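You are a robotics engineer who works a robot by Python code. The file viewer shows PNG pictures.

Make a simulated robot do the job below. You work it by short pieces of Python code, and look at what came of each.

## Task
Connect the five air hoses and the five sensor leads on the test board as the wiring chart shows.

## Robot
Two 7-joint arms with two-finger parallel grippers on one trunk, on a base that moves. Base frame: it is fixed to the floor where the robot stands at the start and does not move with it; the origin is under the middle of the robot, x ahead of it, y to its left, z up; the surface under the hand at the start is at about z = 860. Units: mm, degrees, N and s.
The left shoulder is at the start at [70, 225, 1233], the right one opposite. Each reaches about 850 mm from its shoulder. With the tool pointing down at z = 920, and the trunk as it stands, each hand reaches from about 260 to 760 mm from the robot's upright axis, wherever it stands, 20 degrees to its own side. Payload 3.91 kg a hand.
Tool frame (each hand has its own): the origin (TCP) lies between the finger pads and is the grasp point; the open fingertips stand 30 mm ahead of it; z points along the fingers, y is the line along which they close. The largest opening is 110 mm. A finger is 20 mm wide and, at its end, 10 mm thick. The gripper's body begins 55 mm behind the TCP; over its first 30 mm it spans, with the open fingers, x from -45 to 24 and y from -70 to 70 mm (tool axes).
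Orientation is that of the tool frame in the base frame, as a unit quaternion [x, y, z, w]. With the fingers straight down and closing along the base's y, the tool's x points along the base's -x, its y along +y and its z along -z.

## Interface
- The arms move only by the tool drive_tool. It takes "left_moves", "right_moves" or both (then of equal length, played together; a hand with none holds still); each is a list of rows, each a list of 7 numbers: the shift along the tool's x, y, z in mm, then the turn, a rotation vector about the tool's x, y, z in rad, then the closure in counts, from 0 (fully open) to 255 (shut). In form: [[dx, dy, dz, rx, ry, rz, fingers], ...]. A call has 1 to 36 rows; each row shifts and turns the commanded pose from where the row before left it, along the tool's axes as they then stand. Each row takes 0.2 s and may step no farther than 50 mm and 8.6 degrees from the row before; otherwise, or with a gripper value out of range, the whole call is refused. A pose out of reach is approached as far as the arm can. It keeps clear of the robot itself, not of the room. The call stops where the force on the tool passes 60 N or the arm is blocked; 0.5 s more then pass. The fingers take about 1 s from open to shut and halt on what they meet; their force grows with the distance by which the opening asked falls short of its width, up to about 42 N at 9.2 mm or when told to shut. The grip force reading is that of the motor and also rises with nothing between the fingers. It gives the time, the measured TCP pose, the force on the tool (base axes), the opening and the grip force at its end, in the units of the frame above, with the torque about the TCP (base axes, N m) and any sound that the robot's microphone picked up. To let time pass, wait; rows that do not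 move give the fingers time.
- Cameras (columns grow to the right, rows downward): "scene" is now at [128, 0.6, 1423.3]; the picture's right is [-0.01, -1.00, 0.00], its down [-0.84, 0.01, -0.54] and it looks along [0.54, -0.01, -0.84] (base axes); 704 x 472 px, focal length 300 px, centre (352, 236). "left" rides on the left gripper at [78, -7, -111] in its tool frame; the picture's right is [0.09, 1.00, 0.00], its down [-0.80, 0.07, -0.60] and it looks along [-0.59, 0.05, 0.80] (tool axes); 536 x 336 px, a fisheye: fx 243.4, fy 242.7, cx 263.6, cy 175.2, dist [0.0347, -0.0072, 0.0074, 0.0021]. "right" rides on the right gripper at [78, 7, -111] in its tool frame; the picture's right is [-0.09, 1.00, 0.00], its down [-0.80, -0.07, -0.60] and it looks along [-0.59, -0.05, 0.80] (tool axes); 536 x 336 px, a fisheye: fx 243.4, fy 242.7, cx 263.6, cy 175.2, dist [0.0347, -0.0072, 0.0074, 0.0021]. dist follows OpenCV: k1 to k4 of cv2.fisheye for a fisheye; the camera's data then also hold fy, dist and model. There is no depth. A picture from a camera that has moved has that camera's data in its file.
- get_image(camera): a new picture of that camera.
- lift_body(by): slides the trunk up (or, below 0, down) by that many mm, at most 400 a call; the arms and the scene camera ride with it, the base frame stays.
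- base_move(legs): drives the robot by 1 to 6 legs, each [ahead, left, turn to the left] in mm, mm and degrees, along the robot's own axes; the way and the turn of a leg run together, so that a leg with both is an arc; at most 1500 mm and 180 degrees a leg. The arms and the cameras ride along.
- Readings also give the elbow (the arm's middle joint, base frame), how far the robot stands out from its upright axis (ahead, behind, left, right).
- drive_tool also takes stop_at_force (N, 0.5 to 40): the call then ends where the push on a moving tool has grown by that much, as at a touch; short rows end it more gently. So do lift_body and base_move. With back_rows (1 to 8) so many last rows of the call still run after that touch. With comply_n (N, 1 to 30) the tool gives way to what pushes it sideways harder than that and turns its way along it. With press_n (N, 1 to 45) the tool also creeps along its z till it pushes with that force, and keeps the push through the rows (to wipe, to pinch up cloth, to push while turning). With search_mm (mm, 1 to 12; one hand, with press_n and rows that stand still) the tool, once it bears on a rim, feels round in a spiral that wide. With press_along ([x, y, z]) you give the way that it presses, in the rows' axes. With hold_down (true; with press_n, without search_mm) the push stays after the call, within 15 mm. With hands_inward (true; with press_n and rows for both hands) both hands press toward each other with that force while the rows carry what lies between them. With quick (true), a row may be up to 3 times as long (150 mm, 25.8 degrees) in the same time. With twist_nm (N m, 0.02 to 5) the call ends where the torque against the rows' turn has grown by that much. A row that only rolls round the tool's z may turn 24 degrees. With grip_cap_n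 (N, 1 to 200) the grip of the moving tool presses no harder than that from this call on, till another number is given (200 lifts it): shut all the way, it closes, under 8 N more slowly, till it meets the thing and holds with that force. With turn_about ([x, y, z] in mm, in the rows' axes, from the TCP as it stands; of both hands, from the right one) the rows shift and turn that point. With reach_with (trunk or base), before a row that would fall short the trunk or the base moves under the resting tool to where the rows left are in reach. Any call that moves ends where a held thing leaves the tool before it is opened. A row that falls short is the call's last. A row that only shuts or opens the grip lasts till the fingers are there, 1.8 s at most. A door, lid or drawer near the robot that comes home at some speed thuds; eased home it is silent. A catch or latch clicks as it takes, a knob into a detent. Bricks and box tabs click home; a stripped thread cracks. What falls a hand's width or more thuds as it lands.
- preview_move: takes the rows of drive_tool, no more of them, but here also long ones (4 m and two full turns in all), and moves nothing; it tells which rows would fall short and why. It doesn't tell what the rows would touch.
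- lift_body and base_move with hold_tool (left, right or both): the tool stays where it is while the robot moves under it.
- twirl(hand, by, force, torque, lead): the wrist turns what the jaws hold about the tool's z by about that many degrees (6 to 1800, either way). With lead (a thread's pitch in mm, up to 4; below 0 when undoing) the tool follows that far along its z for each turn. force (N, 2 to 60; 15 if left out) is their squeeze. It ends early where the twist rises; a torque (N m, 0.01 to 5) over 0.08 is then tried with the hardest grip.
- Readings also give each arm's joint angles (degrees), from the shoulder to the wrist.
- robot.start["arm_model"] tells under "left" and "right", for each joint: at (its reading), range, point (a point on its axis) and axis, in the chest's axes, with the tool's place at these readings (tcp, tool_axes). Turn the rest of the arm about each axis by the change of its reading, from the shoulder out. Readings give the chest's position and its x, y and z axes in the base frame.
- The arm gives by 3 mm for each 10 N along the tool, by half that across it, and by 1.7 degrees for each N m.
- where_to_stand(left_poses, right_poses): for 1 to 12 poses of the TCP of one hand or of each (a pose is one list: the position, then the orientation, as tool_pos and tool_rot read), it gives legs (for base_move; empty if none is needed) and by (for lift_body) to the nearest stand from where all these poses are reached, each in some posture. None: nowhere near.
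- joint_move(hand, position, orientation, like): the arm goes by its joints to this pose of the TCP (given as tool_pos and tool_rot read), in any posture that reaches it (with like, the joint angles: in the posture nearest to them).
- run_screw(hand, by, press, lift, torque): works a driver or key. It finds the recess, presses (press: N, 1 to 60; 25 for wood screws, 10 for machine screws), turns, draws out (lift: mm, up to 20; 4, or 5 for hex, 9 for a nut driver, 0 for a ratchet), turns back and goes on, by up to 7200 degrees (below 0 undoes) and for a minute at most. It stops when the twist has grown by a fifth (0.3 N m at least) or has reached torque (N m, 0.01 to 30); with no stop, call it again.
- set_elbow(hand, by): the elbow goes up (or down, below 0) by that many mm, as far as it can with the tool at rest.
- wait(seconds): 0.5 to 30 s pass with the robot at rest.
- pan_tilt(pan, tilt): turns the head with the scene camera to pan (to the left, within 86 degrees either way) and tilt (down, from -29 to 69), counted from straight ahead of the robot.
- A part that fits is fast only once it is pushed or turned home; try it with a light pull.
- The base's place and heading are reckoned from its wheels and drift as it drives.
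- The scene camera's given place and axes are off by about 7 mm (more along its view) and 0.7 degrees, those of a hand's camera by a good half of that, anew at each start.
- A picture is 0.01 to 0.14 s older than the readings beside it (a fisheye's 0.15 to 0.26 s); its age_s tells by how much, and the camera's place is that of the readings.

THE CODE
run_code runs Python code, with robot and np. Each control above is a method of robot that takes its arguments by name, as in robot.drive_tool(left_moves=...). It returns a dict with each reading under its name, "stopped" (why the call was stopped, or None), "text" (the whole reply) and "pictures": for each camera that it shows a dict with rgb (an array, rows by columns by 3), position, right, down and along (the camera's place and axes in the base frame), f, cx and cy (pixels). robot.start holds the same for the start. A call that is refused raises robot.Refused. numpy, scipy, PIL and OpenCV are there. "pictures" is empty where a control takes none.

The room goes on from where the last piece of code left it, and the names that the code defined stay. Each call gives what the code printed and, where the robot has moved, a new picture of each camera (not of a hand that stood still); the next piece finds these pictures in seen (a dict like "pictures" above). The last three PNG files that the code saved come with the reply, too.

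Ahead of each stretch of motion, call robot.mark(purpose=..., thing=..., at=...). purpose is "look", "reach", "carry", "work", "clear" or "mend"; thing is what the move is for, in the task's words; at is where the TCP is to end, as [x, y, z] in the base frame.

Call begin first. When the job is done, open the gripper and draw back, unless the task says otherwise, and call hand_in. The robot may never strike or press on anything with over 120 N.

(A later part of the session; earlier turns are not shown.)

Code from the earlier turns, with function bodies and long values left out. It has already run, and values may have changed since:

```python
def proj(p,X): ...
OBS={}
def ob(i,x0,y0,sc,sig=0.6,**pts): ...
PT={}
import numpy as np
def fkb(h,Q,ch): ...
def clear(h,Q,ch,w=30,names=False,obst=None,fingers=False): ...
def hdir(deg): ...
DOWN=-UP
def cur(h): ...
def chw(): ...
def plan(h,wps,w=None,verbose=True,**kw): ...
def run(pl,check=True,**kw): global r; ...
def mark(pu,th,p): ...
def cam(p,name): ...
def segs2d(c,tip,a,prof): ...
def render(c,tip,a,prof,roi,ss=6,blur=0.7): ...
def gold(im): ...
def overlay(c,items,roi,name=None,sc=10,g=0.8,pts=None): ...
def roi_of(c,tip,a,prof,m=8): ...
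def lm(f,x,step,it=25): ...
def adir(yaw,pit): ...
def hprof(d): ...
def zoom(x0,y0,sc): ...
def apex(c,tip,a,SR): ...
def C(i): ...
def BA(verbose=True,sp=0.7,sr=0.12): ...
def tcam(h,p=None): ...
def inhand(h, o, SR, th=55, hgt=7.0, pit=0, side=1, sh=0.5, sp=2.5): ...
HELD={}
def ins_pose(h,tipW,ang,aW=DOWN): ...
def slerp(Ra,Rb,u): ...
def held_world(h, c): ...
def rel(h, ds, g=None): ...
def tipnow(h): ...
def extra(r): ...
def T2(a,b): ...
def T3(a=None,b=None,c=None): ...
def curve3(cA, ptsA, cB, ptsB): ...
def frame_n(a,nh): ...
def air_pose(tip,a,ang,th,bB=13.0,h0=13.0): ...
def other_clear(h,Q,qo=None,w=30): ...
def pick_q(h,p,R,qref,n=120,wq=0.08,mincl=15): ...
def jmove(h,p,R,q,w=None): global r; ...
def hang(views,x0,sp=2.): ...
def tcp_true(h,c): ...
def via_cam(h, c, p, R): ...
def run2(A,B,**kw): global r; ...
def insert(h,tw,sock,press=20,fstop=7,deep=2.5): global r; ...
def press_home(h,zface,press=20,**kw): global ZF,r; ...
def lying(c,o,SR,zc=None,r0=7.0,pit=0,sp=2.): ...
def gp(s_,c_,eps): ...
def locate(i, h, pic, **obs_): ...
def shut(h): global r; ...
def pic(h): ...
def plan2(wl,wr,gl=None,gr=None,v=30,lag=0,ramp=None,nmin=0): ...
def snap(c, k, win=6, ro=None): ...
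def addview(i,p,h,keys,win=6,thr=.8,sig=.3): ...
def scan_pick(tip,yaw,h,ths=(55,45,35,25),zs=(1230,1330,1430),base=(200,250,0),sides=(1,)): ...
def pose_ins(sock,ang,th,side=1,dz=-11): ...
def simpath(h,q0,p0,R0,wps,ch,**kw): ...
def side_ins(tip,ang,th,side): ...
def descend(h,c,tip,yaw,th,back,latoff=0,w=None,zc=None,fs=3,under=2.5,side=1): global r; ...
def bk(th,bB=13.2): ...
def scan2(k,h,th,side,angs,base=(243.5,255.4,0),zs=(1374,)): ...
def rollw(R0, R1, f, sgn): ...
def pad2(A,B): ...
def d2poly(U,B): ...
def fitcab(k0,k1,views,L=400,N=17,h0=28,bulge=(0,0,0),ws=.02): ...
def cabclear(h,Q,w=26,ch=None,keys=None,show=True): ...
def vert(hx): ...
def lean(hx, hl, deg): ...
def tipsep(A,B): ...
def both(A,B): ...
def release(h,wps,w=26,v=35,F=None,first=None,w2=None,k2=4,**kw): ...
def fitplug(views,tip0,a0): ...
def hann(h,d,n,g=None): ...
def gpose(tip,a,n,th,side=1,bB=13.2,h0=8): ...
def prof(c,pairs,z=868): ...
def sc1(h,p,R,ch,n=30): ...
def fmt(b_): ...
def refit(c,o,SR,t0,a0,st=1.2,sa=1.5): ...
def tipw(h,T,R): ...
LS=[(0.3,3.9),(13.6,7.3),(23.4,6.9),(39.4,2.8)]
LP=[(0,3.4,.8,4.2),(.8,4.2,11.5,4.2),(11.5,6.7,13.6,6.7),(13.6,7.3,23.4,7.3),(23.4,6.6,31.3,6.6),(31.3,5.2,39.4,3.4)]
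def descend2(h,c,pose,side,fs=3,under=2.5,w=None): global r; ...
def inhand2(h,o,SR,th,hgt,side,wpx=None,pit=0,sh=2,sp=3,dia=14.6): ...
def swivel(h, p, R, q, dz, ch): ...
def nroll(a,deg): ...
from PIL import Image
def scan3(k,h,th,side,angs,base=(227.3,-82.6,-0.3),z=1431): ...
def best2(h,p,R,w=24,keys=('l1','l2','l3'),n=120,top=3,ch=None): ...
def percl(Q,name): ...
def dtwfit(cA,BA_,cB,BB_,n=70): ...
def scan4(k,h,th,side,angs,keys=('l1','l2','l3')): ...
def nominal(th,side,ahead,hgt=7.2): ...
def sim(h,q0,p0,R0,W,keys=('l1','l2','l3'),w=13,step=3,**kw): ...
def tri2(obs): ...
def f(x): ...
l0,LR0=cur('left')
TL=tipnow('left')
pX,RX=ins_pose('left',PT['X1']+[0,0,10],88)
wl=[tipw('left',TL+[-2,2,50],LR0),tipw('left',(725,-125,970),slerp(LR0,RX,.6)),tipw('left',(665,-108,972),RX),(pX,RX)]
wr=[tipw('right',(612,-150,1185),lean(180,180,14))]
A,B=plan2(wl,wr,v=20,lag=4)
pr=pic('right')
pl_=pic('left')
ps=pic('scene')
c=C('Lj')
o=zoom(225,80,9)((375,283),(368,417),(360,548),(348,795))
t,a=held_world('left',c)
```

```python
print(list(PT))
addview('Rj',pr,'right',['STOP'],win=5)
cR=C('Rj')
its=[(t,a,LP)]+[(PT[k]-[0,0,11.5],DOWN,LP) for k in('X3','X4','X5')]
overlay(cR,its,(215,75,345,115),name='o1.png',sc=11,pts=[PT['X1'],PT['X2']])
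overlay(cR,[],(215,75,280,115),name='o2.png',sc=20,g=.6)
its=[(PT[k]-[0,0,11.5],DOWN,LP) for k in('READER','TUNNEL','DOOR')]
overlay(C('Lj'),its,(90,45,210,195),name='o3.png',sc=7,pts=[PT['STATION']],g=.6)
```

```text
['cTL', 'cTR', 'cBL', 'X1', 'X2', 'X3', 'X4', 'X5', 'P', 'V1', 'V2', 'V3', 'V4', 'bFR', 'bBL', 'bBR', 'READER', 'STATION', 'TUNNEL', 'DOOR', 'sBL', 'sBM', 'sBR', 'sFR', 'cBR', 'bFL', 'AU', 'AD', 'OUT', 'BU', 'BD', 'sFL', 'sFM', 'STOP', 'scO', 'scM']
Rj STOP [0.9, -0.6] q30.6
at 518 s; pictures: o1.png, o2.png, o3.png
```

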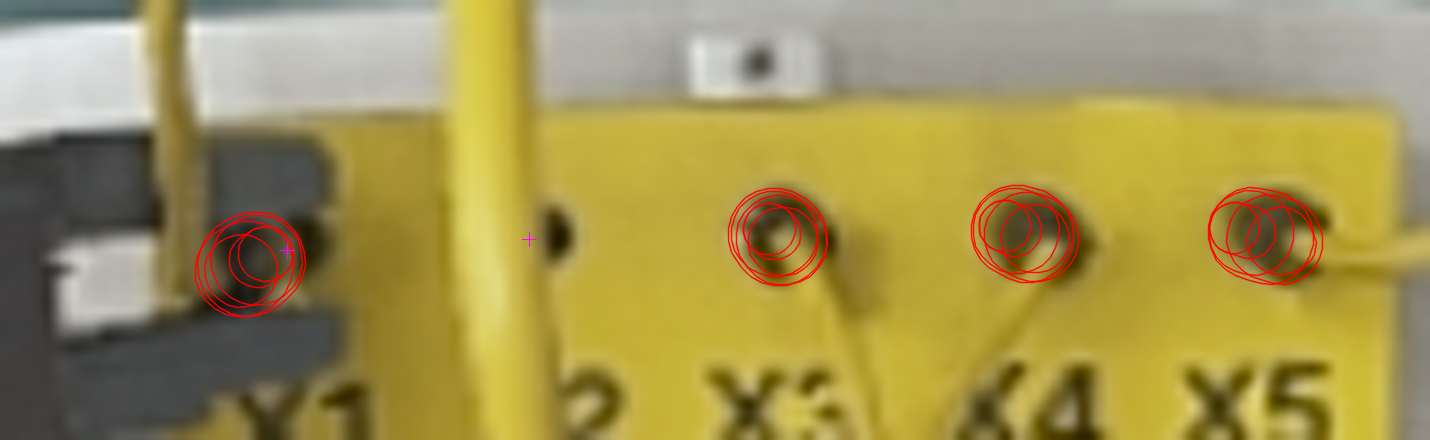

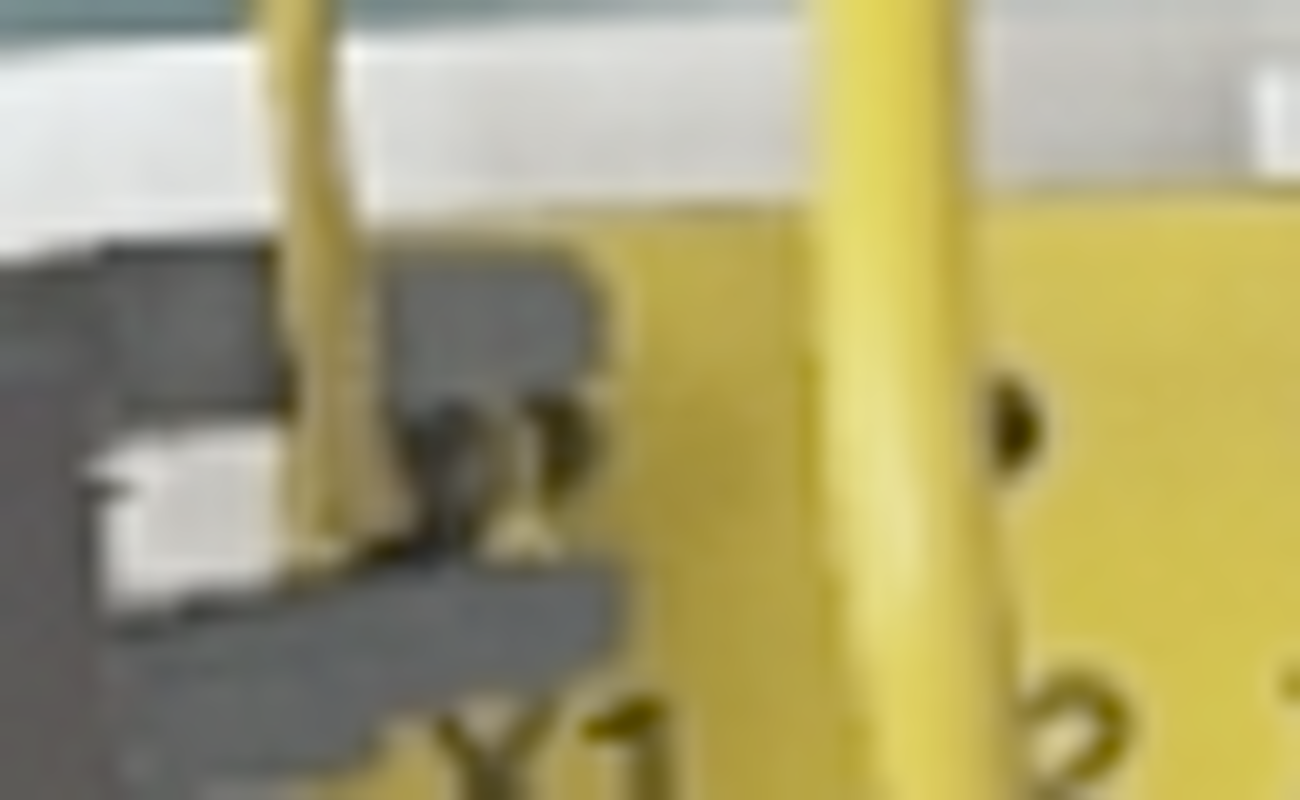

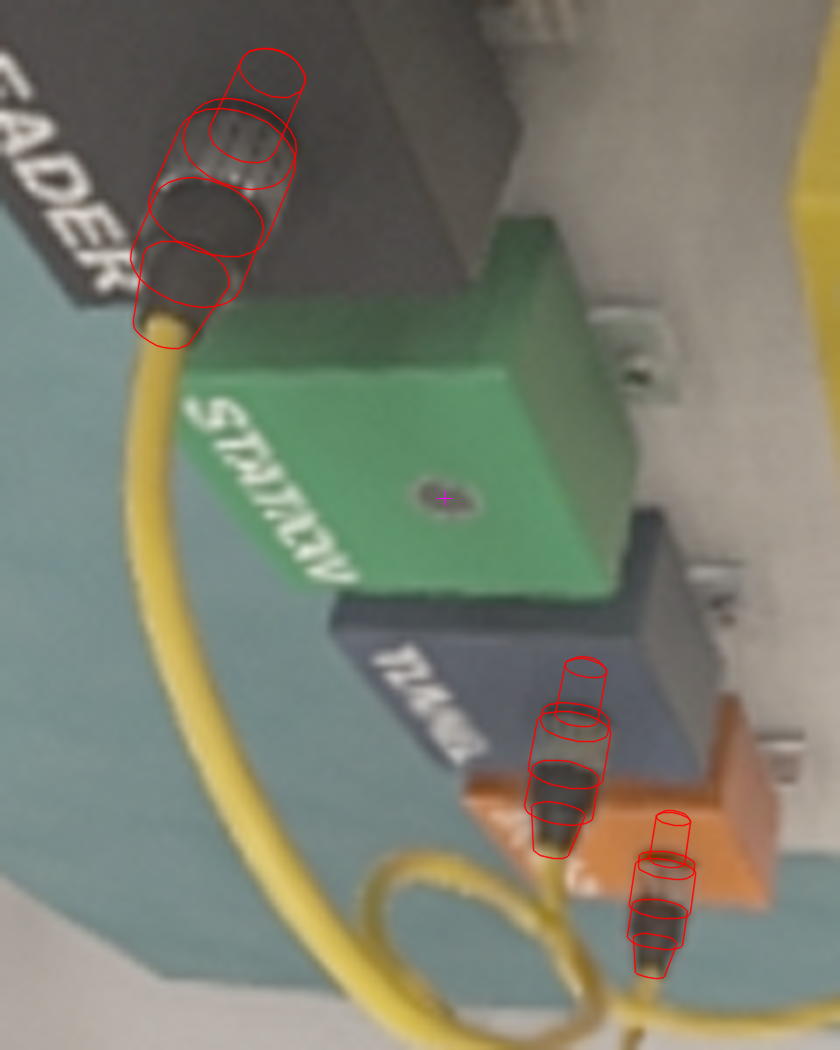

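```python
tw=t+[0,0.2,0]
mark('work','STATION lead plug into X1',cur('left')[0]+[0,0,-24])
print(insert('left',tw,PT['X1']))
pl_=pic('left');overlay(cam(pl_,'left'),[],(225,90,305,180),name='o1.png',sc=9)
```

```text
depth 1.0 [0.6, -0.3, -0.5] None stopped in row 11 (l
False
at 521 s; pictures: scene, left, o1.png
```

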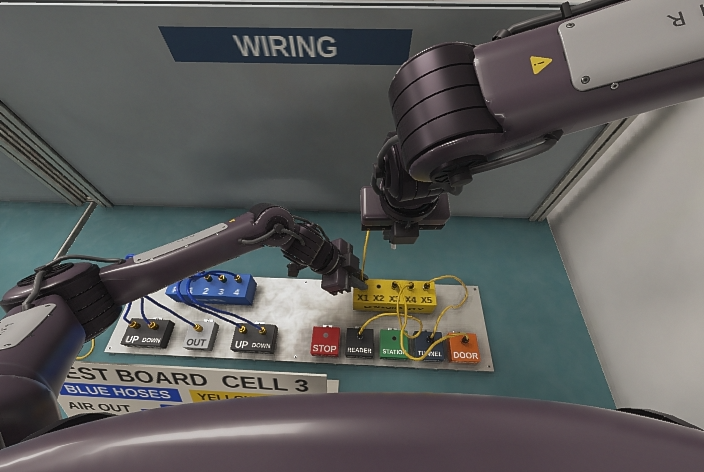

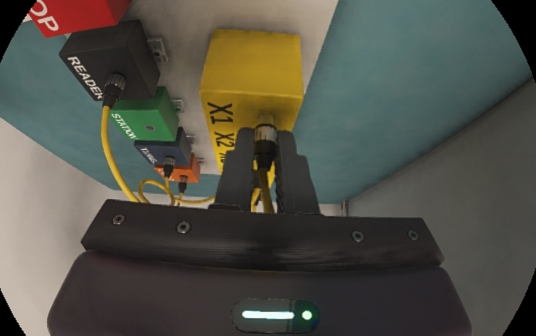

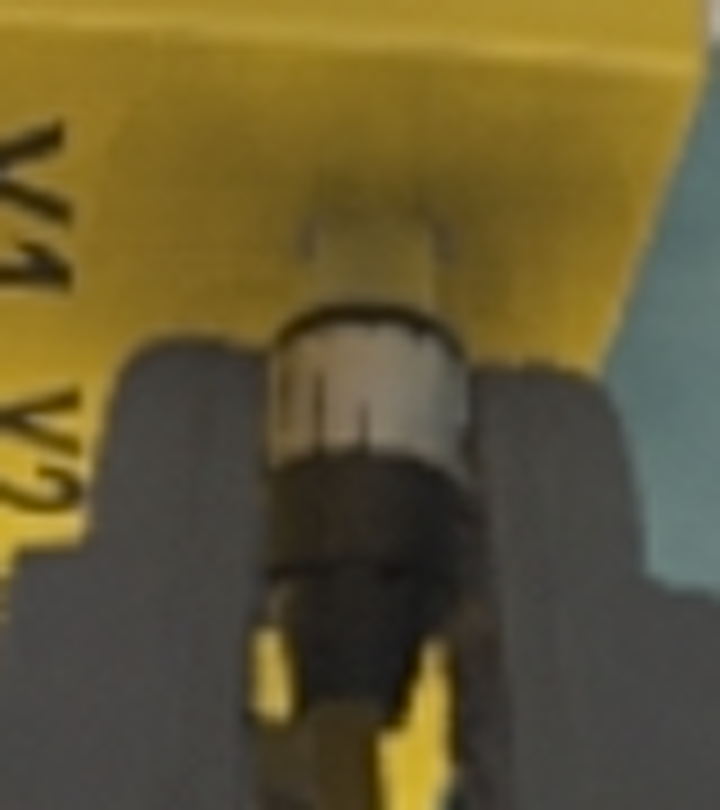

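```python
addview('Lk',pl_,'left',['STATION'],win=7)
ob('Lk',225,90,9,sig=.4,X1=(376,241));BA(False,sp=1.5,sr=.25)
c=C('Lk');t,a=held_world('left',c);print(t,PT['X1'],tipnow('left'))
overlay(c,[(t,a,LP)],(247,100,287,135),name='o1.png',sc=24,pts=[PT['X1']],g=.55)
overlay(c,[],(247,100,287,135),name='o2.png',sc=24,g=.55)
```

```text
Lk STATION [0.4, 0.9] q5.2
[ 653.5 -106.9  929.5] [ 653.7 -105.9  932.1] [ 653.3 -107.5  928.8]
at 521 s; pictures: o1.png, o2.png
```

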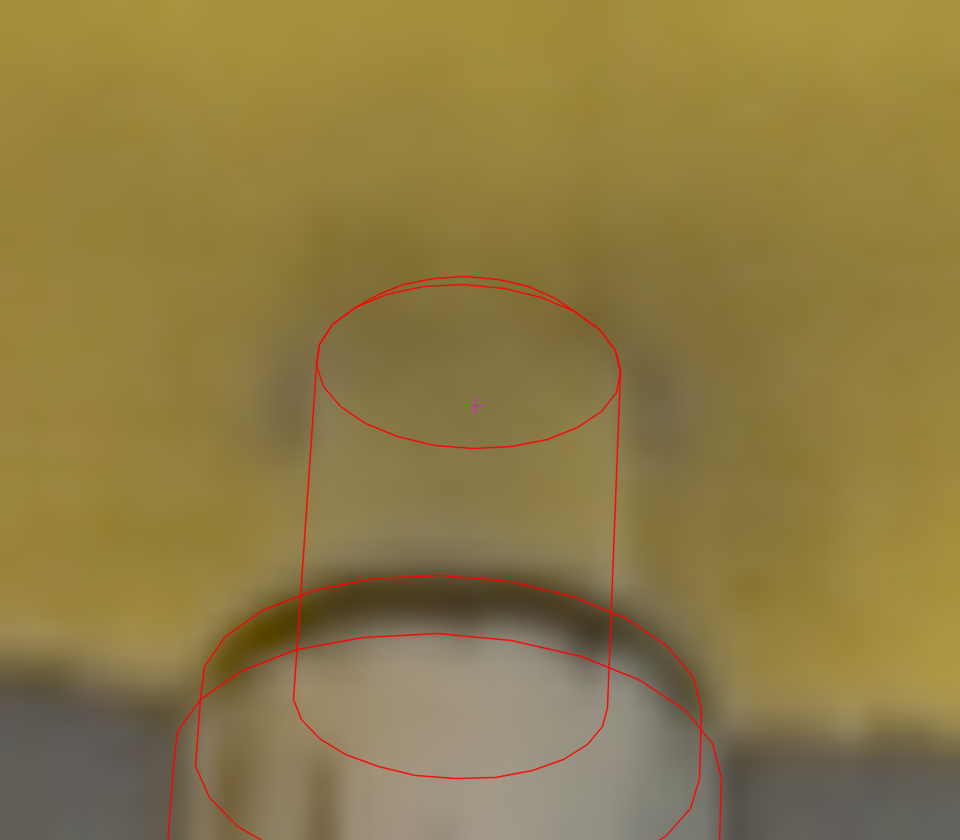

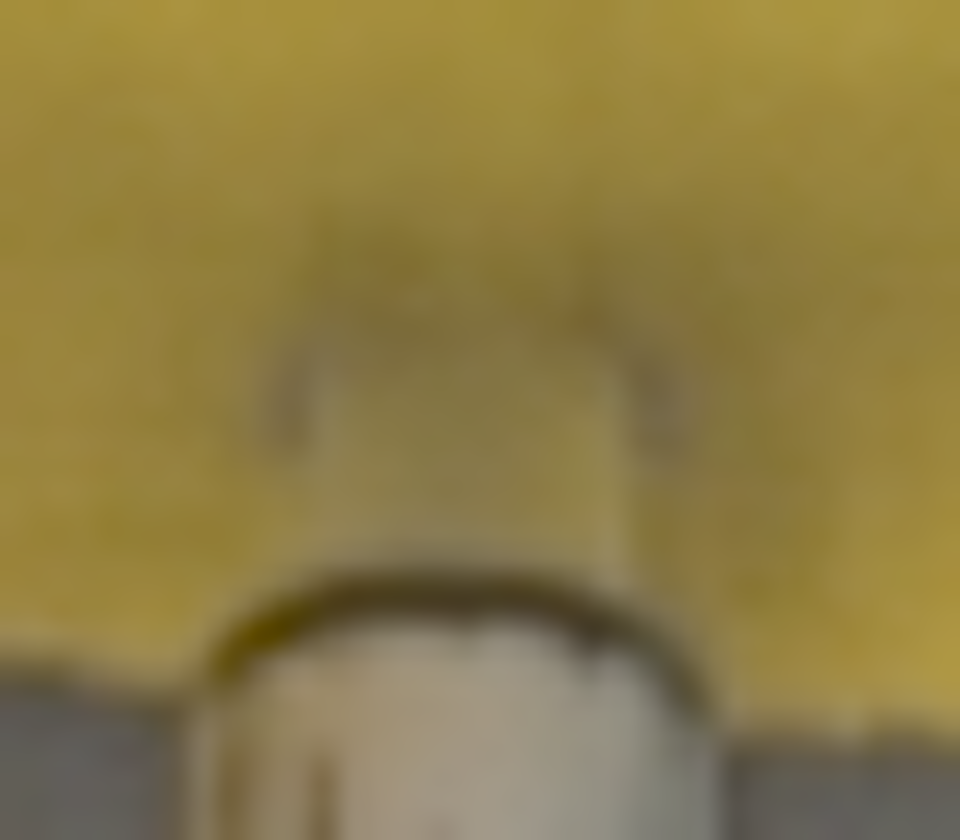

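```python
k0=tipnow('left');d=-2.2*hdir(88)
mark('mend','STATION lead plug into X1',cur('left')[0]+d)
r=robot.drive_tool(left_moves=rel('left',[(d[0]*.5,d[1]*.5,.5),(d[0]*.5,d[1]*.5,0)]));print(tipnow('left')-k0,r['left_ft_force'])
pl_=pic('left');c=cam(pl_,'left')
overlay(c,[(*held_world('left',c),LP)],(247,100,287,135),name='o1.png',sc=24,g=.55)
overlay(c,[],(247,100,287,135),name='o2.png',sc=24,g=.55)
```

```text
[-0.2 -2.2  0.7] [-0.9, -0.5, 0.6]
at 522 s; pictures: scene, o1.png, o2.png
```

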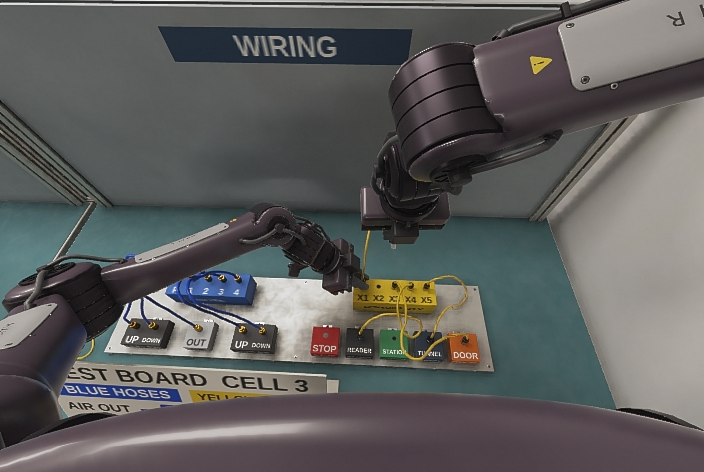

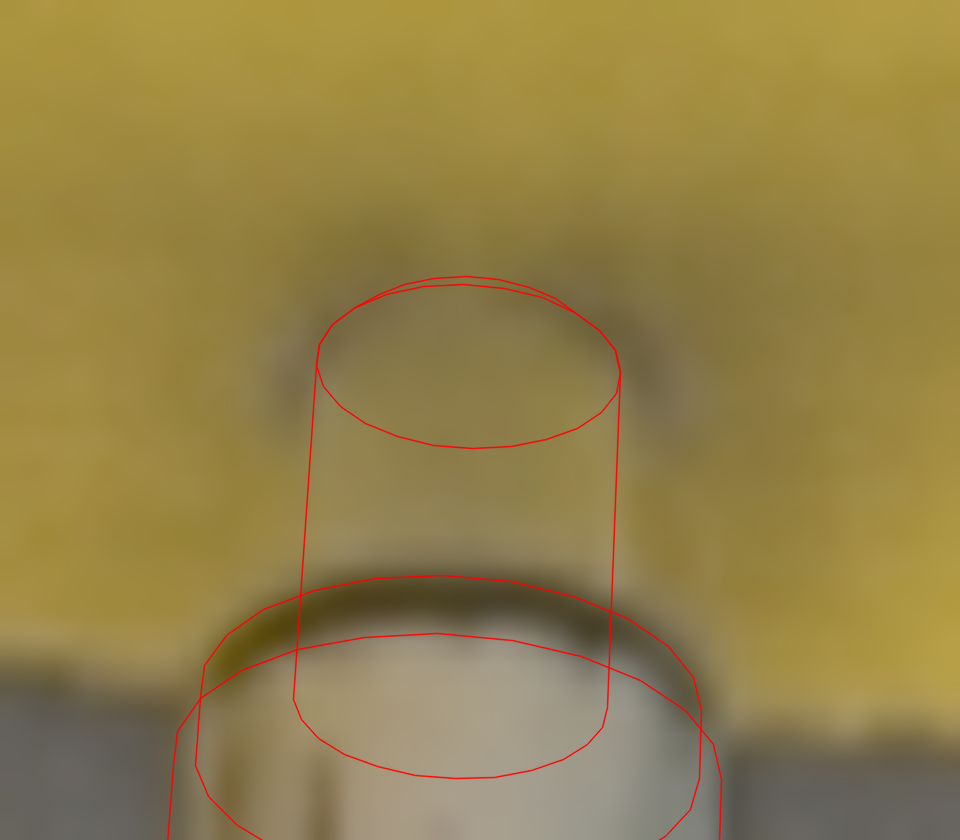

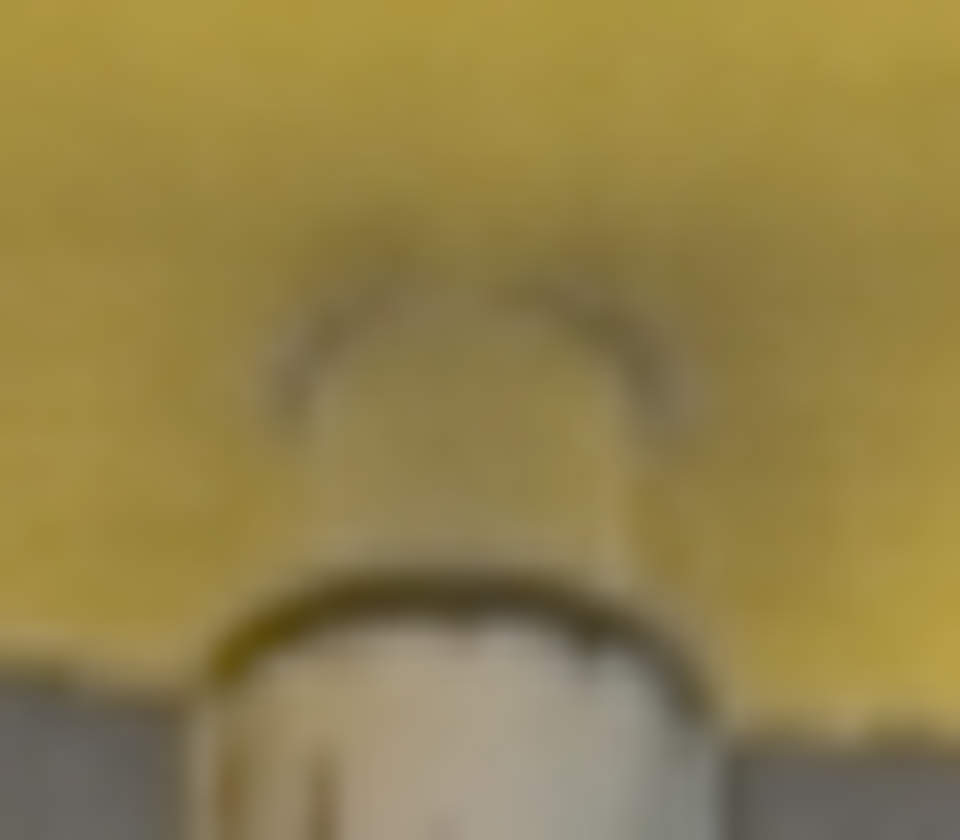

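```python
z0=cur('left')[0][2]
mark('work','STATION lead plug into X1',cur('left')[0]+[0,0,-11])
r=robot.drive_tool(left_moves=rel('left',[(0,0,-1.5)]*7),stop_at_force=7);dep=z0-cur('left')[0][2];print(dep,r['left_ft_force'],r.get('heard'),r['stopped'])
if dep>2.5: press_home('left',z0,20)
pl_=pic('left');overlay(cam(pl_,'left'),[],(225,90,305,180),name='o1.png',sc=9)
```

```text
5.899999999999977 [0.1, 1.9, -1.3] None stopped in row 7 (left hand): the force on the tool changed by as much as was asked; the commanded pose now lies on the row's line, as far along as the tool got
pressed depth 10.5 [-1.9, 4.0, 18.1] HEARD snap None
at 525 s; pictures: scene, left, o1.png
```

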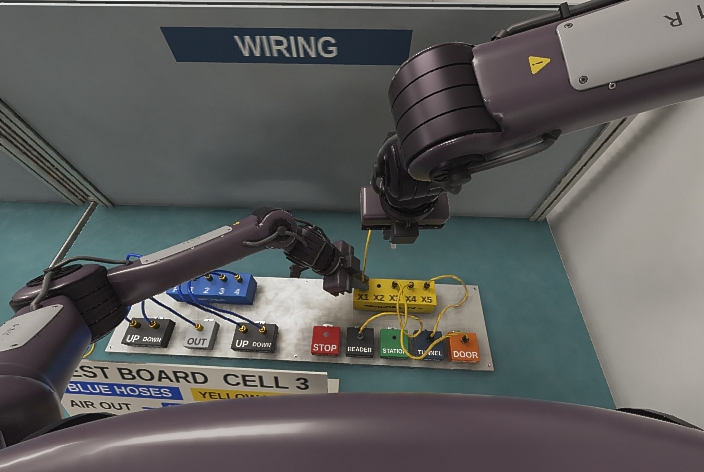

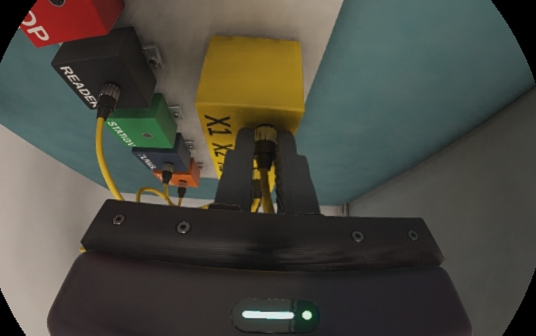

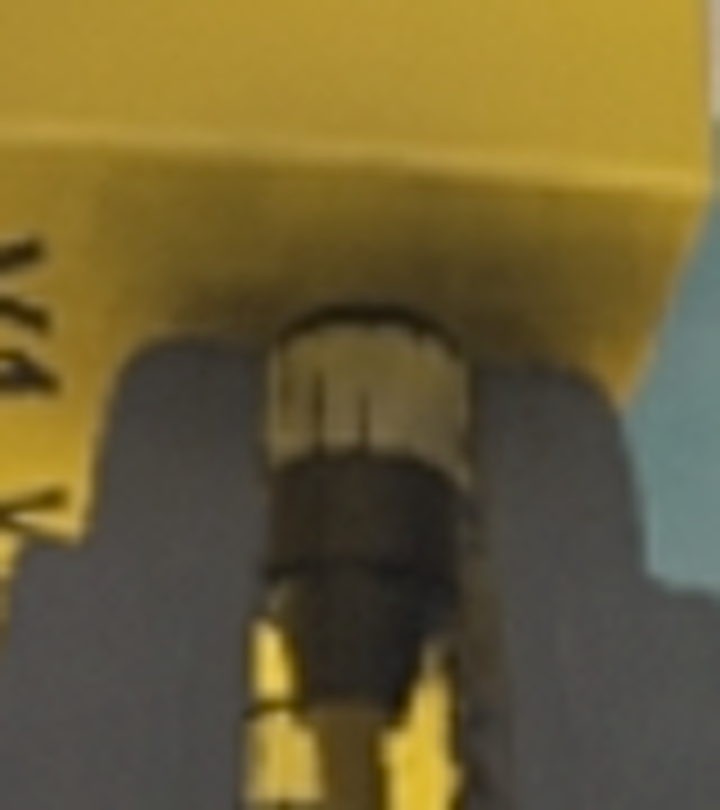

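```python
l0,LR0=cur('left');p0,R0=cur('right');ch=chw()
A=release('left',[(l0+[2,78,32],LR0)],w=26,v=22,first=np.array([0,38,18.]))
cabclear('left',A['Q'],26,keys=['h4','h5','l2','l3'])
qL=A['Q'][-1]
hE=186
pE,RE=ins_pose('right',PT['STATION']+[0,0,12],hE)
W=[tipw('right',(545,-122,1085),lean(198,230,4)),tipw('right',(465,-112,995),lean(222,255,12)),
   tipw('right',(432,-118,945),lean(226,235,30)),tipw('right',(445,-132,925),lean(212,212,55))]
W2=[tipw('right',(490,-162,922),RE),(pE,RE)]
pl=plan('right',W+W2,v=26);cabclear('right',pl['Q'],13,keys=['l1','l2','l3']);print(other_clear('right',pl['Q'],qL).min(),percl(pl['Q'],'chart').round());print(pl['Q'][::2].round())
print(robot.preview_move(right_moves=pl['rows'])['text'])
```

```text
plan 6 rows ok True clear 30 chart@0 jm 30 qend [ 46  45 -73  95 -54  -2  32]
  cables {'h4': (78, 5, 67), 'h5': (57, 2, 79), 'l2': (71, 0, 0), 'l3': (70, 0, 20)}
plan 24 rows ok True clear 27 chart@10 jm 1 qend [  -1   33  -95   97   80  -15 -153]
  cables {'l1': (59, 23, 12), 'l2': (8, 12, 47), 'l3': (8, 23, 13)}
83.39076260224577 [119. 118. 117. 101.  82.  63.  47.  36.  31.  28.  27.  35.  33.  47.  52.  57.  61.  64.  66.  66.  68.  80.  94. 102.]
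[[ 124.   23. -114.  126.  -66.    6.    9.]
 [ 119.   20. -117.  126.  -62.    4.    3.]
 [ 113.   17. -120.  124.  -58.    2.   -3.]
 [ 108.   15. -123.  126.  -52.   -6.  -10.]
 [ 103.   12. -128.  128.  -46.  -16.  -19.]
 [  96.   11. -135.  130.  -37.  -32.  -30.]
 [  78.   26. -146.  131.    2.  -55.  -79.]
 [  50.   36. -146.  125.   60.  -49. -140.]
 [  35.   32. -144.  114.   83.  -37. -152.]
 [  12.   37. -120.  107.   83.  -23. -157.]
 [  -4.   33.  -99.  100.   83.  -13. -158.]
 [  -2.   33.  -96.   98.   82.  -15. -154.]]
every row is in reach
at 525 s; pictures: scene
```

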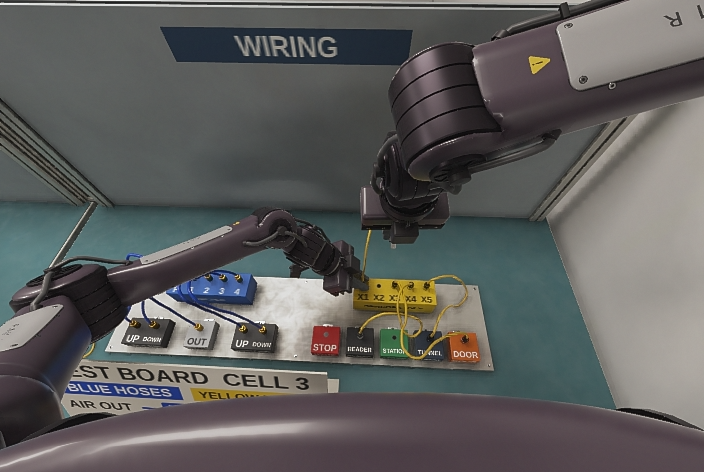

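```python
Wa=[tipw('right',(560,-128,1110),lean(195,230,4)),tipw('right',(505,-116,1040),lean(215,255,10))]
pl=plan('right',Wa,v=26);q=pl['Q'][-1];print(fkb('right',q[None],ch)[2][0,3].round())
Wb=[tipw('right',(455,-112,980),lean(228,252,16)),tipw('right',(432,-118,942),lean(226,235,32)),tipw('right',(445,-132,925),lean(212,212,55))]+W2
for dz in(-80,-130):
    q2=swivel('right',*Wa[-1],q,dz,ch);print(dz,q2.round(),clear('right',q2[None],ch,13,True))
    Q=sim('right',q2,*Wa[-1],Wb,v=26,step=2);print(percl(Q,'chart').round())
```

```text
plan 9 rows ok True clear 41 chart@8 jm 16 qend [ 105   16 -126  128  -47  -11  -21]
[ 583. -379. 1500.]
-80 [  89.   25. -110.  126.  -64.  -17.  -28.] (array([41.3]), array(['chart'], dtype='<U5'))
sim 17 ok True clear 28 chart@2 jm 0  cables {'l1': (59, 16, 12), 'l2': (5, 5, 47), 'l3': (8, 16, 13)}
[[  87   25 -112  127  -63  -20  -30]
 [  82   25 -118  129  -54  -31  -41]
 [  76   30 -131  131  -27  -48  -65]
 [  59   37 -146  128   40  -52 -124]
 [  41   34 -146  119   75  -41 -148]
 [  23   36 -132  110   83  -28 -156]
 [   2   35 -108  103   83  -17 -158]
 [  -4   32  -97   98   83  -13 -156]
 [  -1   33  -95   97   80  -15 -153]]
[ 39.  33.  28.  30.  37.  36.  49.  54.  57.  61.  64.  66.  66.  69.  80.  94. 102.]
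-130 [ 77.  28. -99. 125. -74. -22. -31.] (array([41.3]), array(['chart'], dtype='<U5'))
sim 17 ok True clear 28 chart@2 jm 1  cables {'l1': (59, 16, 12), 'l2': (5, 5, 47), 'l3': (8, 16, 13)}
[[  76   28 -101  126  -72  -24  -33]
 [  71   30 -107  128  -63  -35  -45]
 [  65   38 -120  131  -32  -50  -74]
 [  59   37 -146  128   40  -52 -124]
 [  41   34 -146  119   75  -41 -148]
 [  23   36 -132  110   83  -28 -156]
 [   2   35 -108  103   83  -17 -158]
 [  -4   32  -97   98   83  -13 -156]
 [  -1   33  -95   97   80  -15 -153]]
[ 39.  33.  28.  30.  37.  37.  49.  54.  57.  61.  64.  66.  66.  69.  80.  94. 102.]
at 525 s; pictures: none, as the robot has not moved
```

```python
W=[tipw('right',(555,-126,1100),lean(196,230,4)),tipw('right',(470,-113,1000),lean(222,255,12)),tipw('right',(436,-116,950),lean(227,238,27))]
B=plan('right',W,v=16,n=22)
A=release('left',[(l0+[2,78,32],LR0)],w=26,v=22,first=np.array([0,38,18.]))
B['rows']=[[0,0,0,0,0,0,255]]*5+B['rows'];pad2(A,B)
print(percl(B['Q'],'chart').round(),other_clear('right',B['Q'],qL).min())
mark('carry','STATION lead to STATION',W[-1][0])
print(run2(A,B));print(tipnow('right'))
pr=pic('right');pl_=pic('left');ps=pic('scene')
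Image.fromarray(pl_['rgb']).resize((1072,672),Image.LANCZOS).save('l.png')
Image.fromarray(pr['rgb']).resize((1072,672),Image.LANCZOS).save('r.png')
```

```text
plan 22 rows ok True clear 28 chart@16 jm 0 qend [  83   21 -146  131   -6  -52  -68]
plan 6 rows ok True clear 30 chart@0 jm 30 qend [ 46  45 -73  95 -54  -2  32]
[120. 119. 119. 118. 118. 107.  95.  83.  71.  60.  51.  43.  39.  37.  32.  30.  28.  29.  32.  36.  33.  34.] 86.1185782679393
left t 531.0 stop None pos [655.4 -16.6 993.2] F [-0.2, -1.1, -0.2] w 25.6 gf 0.1 q [ 46  45 -73  96 -54  -3  32] elb [464.4, 336.0, 1280.8] chest z 1434.6 {}
  err [-0.2 -0.3 -2.1]
right t 531.0 stop None pos [ 442.6 -115.5  992.3] F [0.2, 0.0, 0.2] w 12.2 gf 42.5 q [  80   25 -144  131   -6  -53  -74] elb [568.8, -427.2, 1366.2] chest z 1434.6 {}
  err [ 1.1 -0.2  0.9]
True
[ 437.2 -116.3  950.9]
at 531 s; pictures: scene, right, left, l.png, r.png
```

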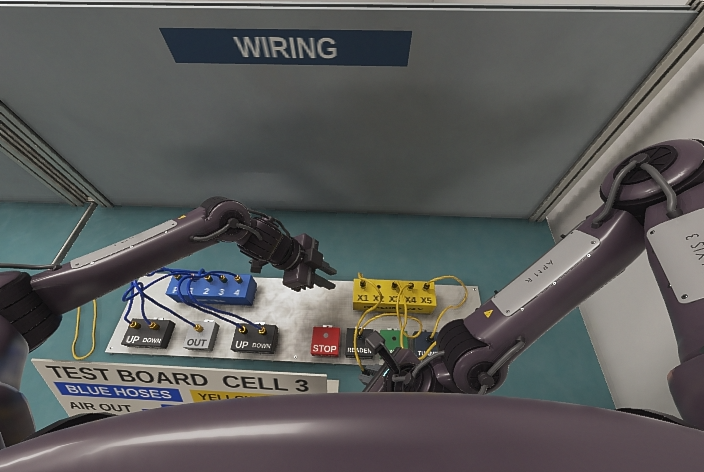

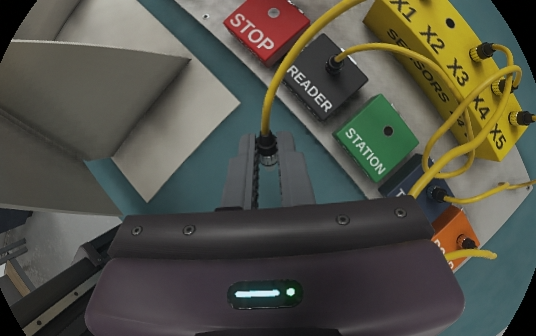

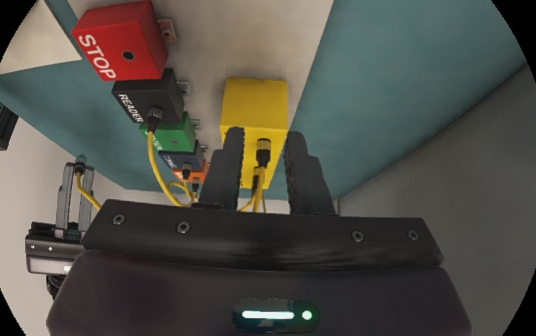

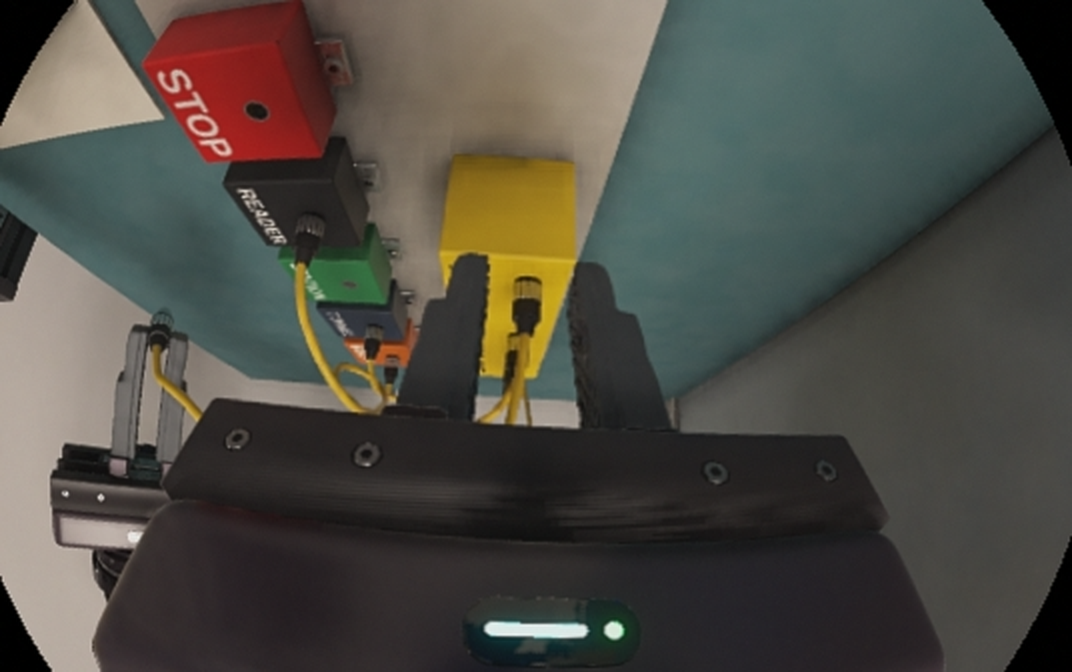

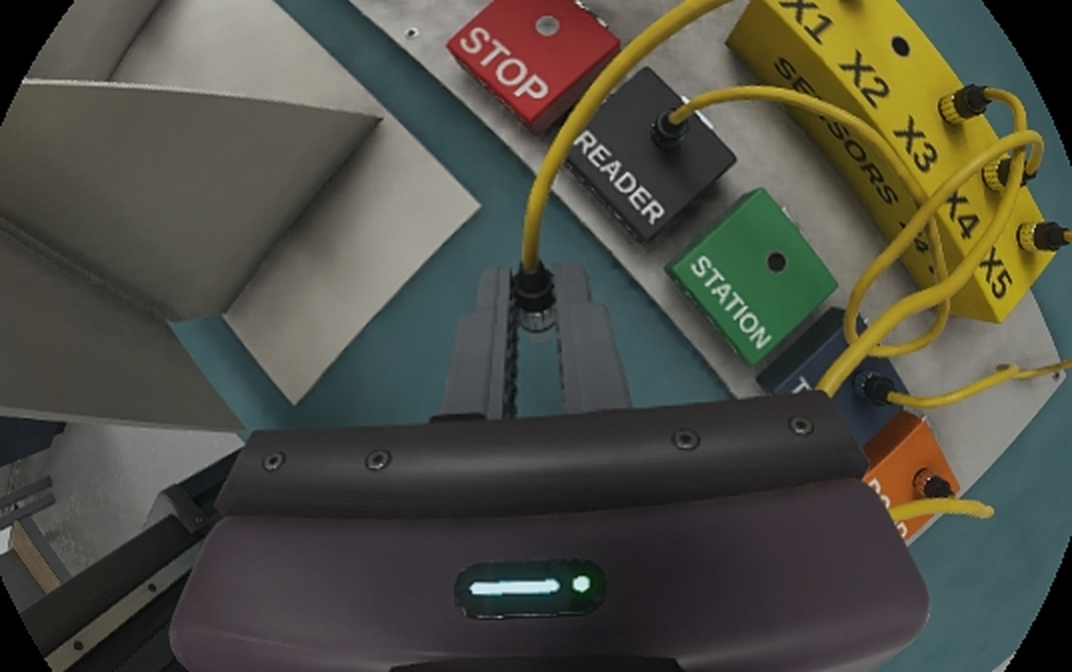

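```python
W=[tipw('right',(424,-118,928),lean(224,230,42)),tipw('right',(440,-132,920),lean(210,210,59)),tipw('right',(488,-163,922),RE),(pE,RE)]
pl=plan('right',W,v=18,n=19);cabclear('right',pl['Q'],13,keys=['l1','l2','l3']);print(pl['Q'][::2].round())
print([cabclear('right',[q],13,None,['l2'],False) for q in pl['Q']])
mark('carry','STATION lead to STATION',pE)
print(run(pl));print(tipnow('right'))
pr=pic('right');pl_=pic('left');ps=pic('scene')
Image.fromarray(pl_['rgb']).resize((1072,672),Image.LANCZOS).save('l.png')
Image.fromarray(pr['rgb']).resize((1072,672),Image.LANCZOS).save('r.png')
```

```text
plan 19 rows ok True clear 35 self@0 jm 1 qend [  -2   33  -94   97   80  -14 -154]
  cables {'l1': (59, 18, 12), 'l2': (5, 0, 47), 'l3': (8, 18, 13)}
[[  77.   27. -146.  131.    4.  -54.  -84.]
 [  56.   37. -146.  127.   44.  -48. -130.]
 [  44.   36. -146.  120.   66.  -40. -145.]
 [  34.   33. -145.  114.   80.  -34. -151.]
 [  21.   36. -132.  108.   83.  -25. -155.]
 [   7.   36. -116.  104.   83.  -18. -157.]
 [  -4.   34. -102.  100.   83.  -12. -157.]
 [  -6.   32.  -96.   98.   83.  -12. -156.]
 [  -4.   33.  -95.   97.   81.  -13. -155.]
 [  -2.   33.  -94.   97.   80.  -14. -154.]]
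[5, 6, 7, 11, 18, 26, 34, 41, 46, 50, 51, 52, 50, 46, 39, 33, 27, 23, 22]
right t 535.3 stop None pos [ 510.9 -179.1  948. ] F [0.3, 0.7, -1.3] w 12.2 gf 42.2 q [  -8   34  -86   99   75  -10 -156] elb [261.2, -457.9, 1173.2] chest z 1432.4 {}
  err [ 0.5 -1.5 -0.2] rot [-0.1  0.2 -0.1]
True
[ 535.  -176.7  914. ]
at 536 s; pictures: scene, right, l.png, r.png
```

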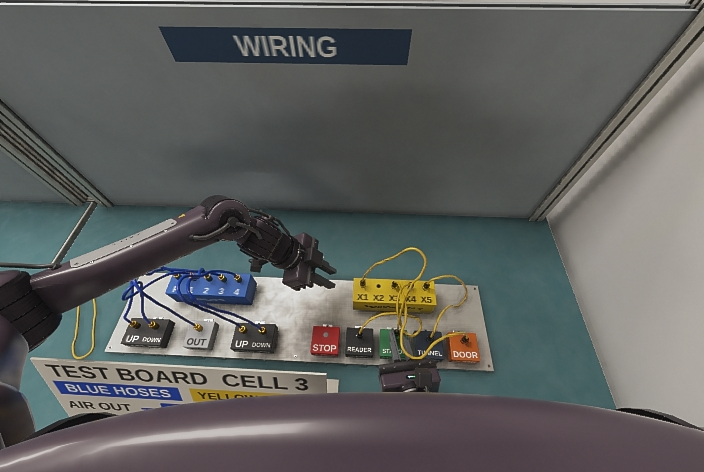

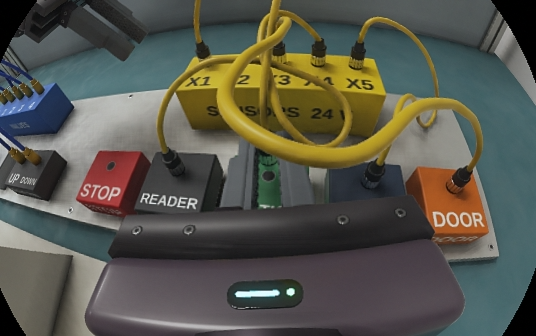

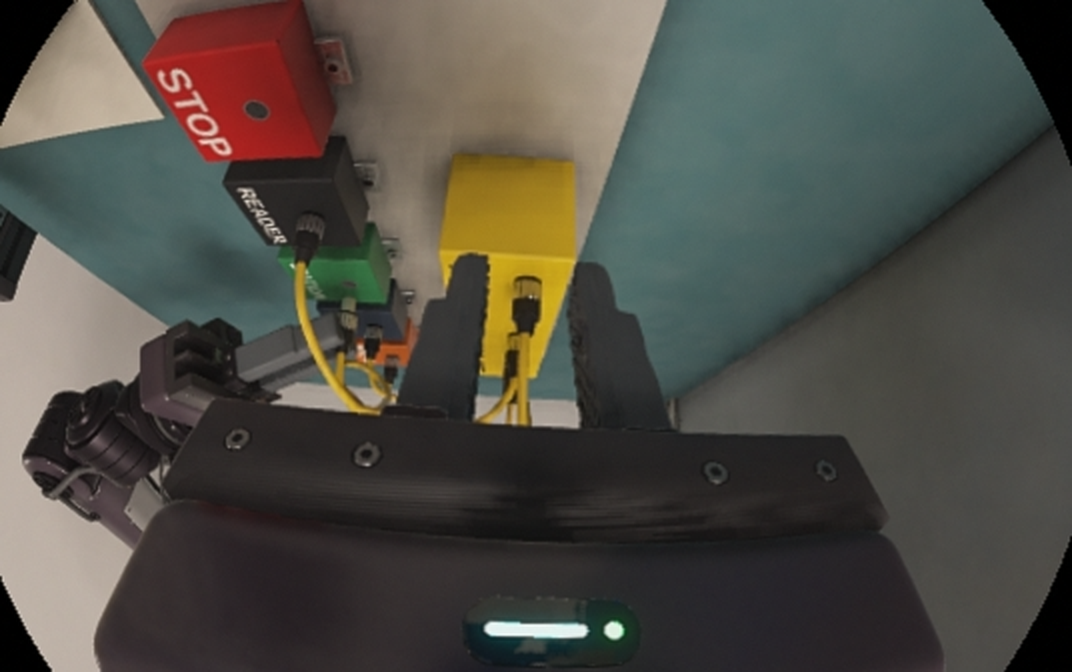

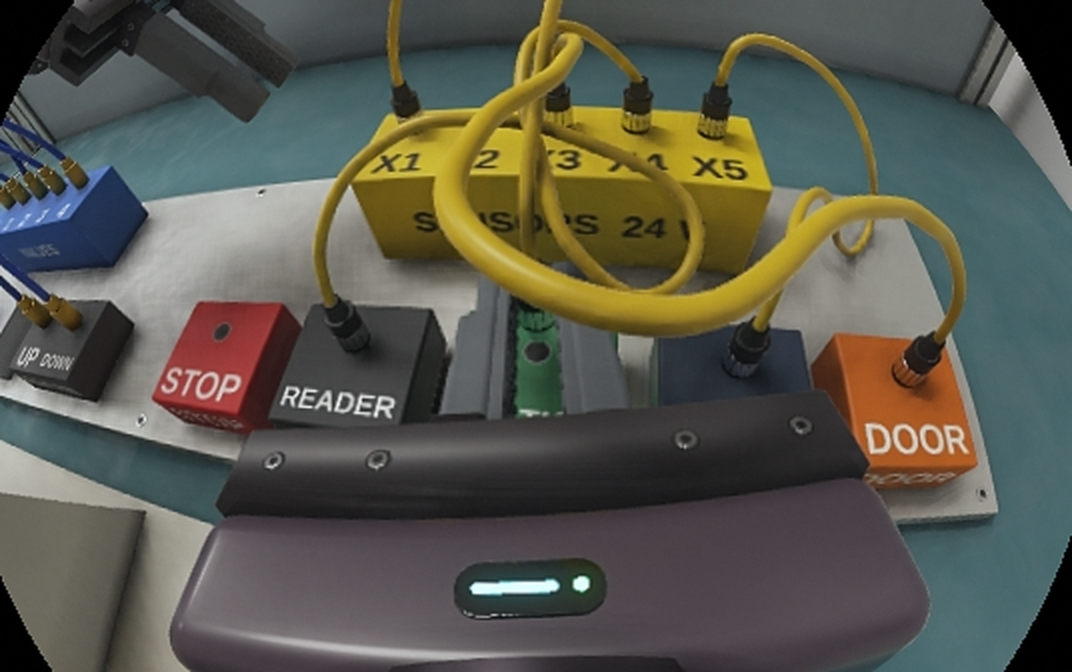

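```python
addview('Rl',pr,'right',['STOP','STATION'],win=7);addview('Ll',pl_,'left',['STOP','STATION'],win=5);BA(False,sp=1.5,sr=.25)
cR,cL=C('Rl'),C('Ll');t,a=held_world('right',cR);print(t,a,PT['STATION'],tipnow('right'))
overlay(cR,[(t,a,LP)],(243,135,293,195),name='o1.png',sc=15,pts=[PT['STATION']],g=.6)
overlay(cL,[(t,a,LP)],(155,132,195,177),name='o2.png',sc=20,pts=[PT['STATION']],g=.6)
overlay(cL,[],(155,132,195,177),name='o3.png',sc=20,g=.6)
```

```text
Rl STOP [0.7, -1.3] q20.2; STATION [1.2, -1.4] q3.2
Ll STOP [0.1, -0.6] q22.2; STATION [-0.5, -0.6] q0.8
[ 534.2 -176.3  914.2] [-0. -0. -1.] [ 534.7 -175.   902.3] [ 535.  -176.6  914. ]
at 536 s; pictures: o1.png, o2.png, o3.png
```

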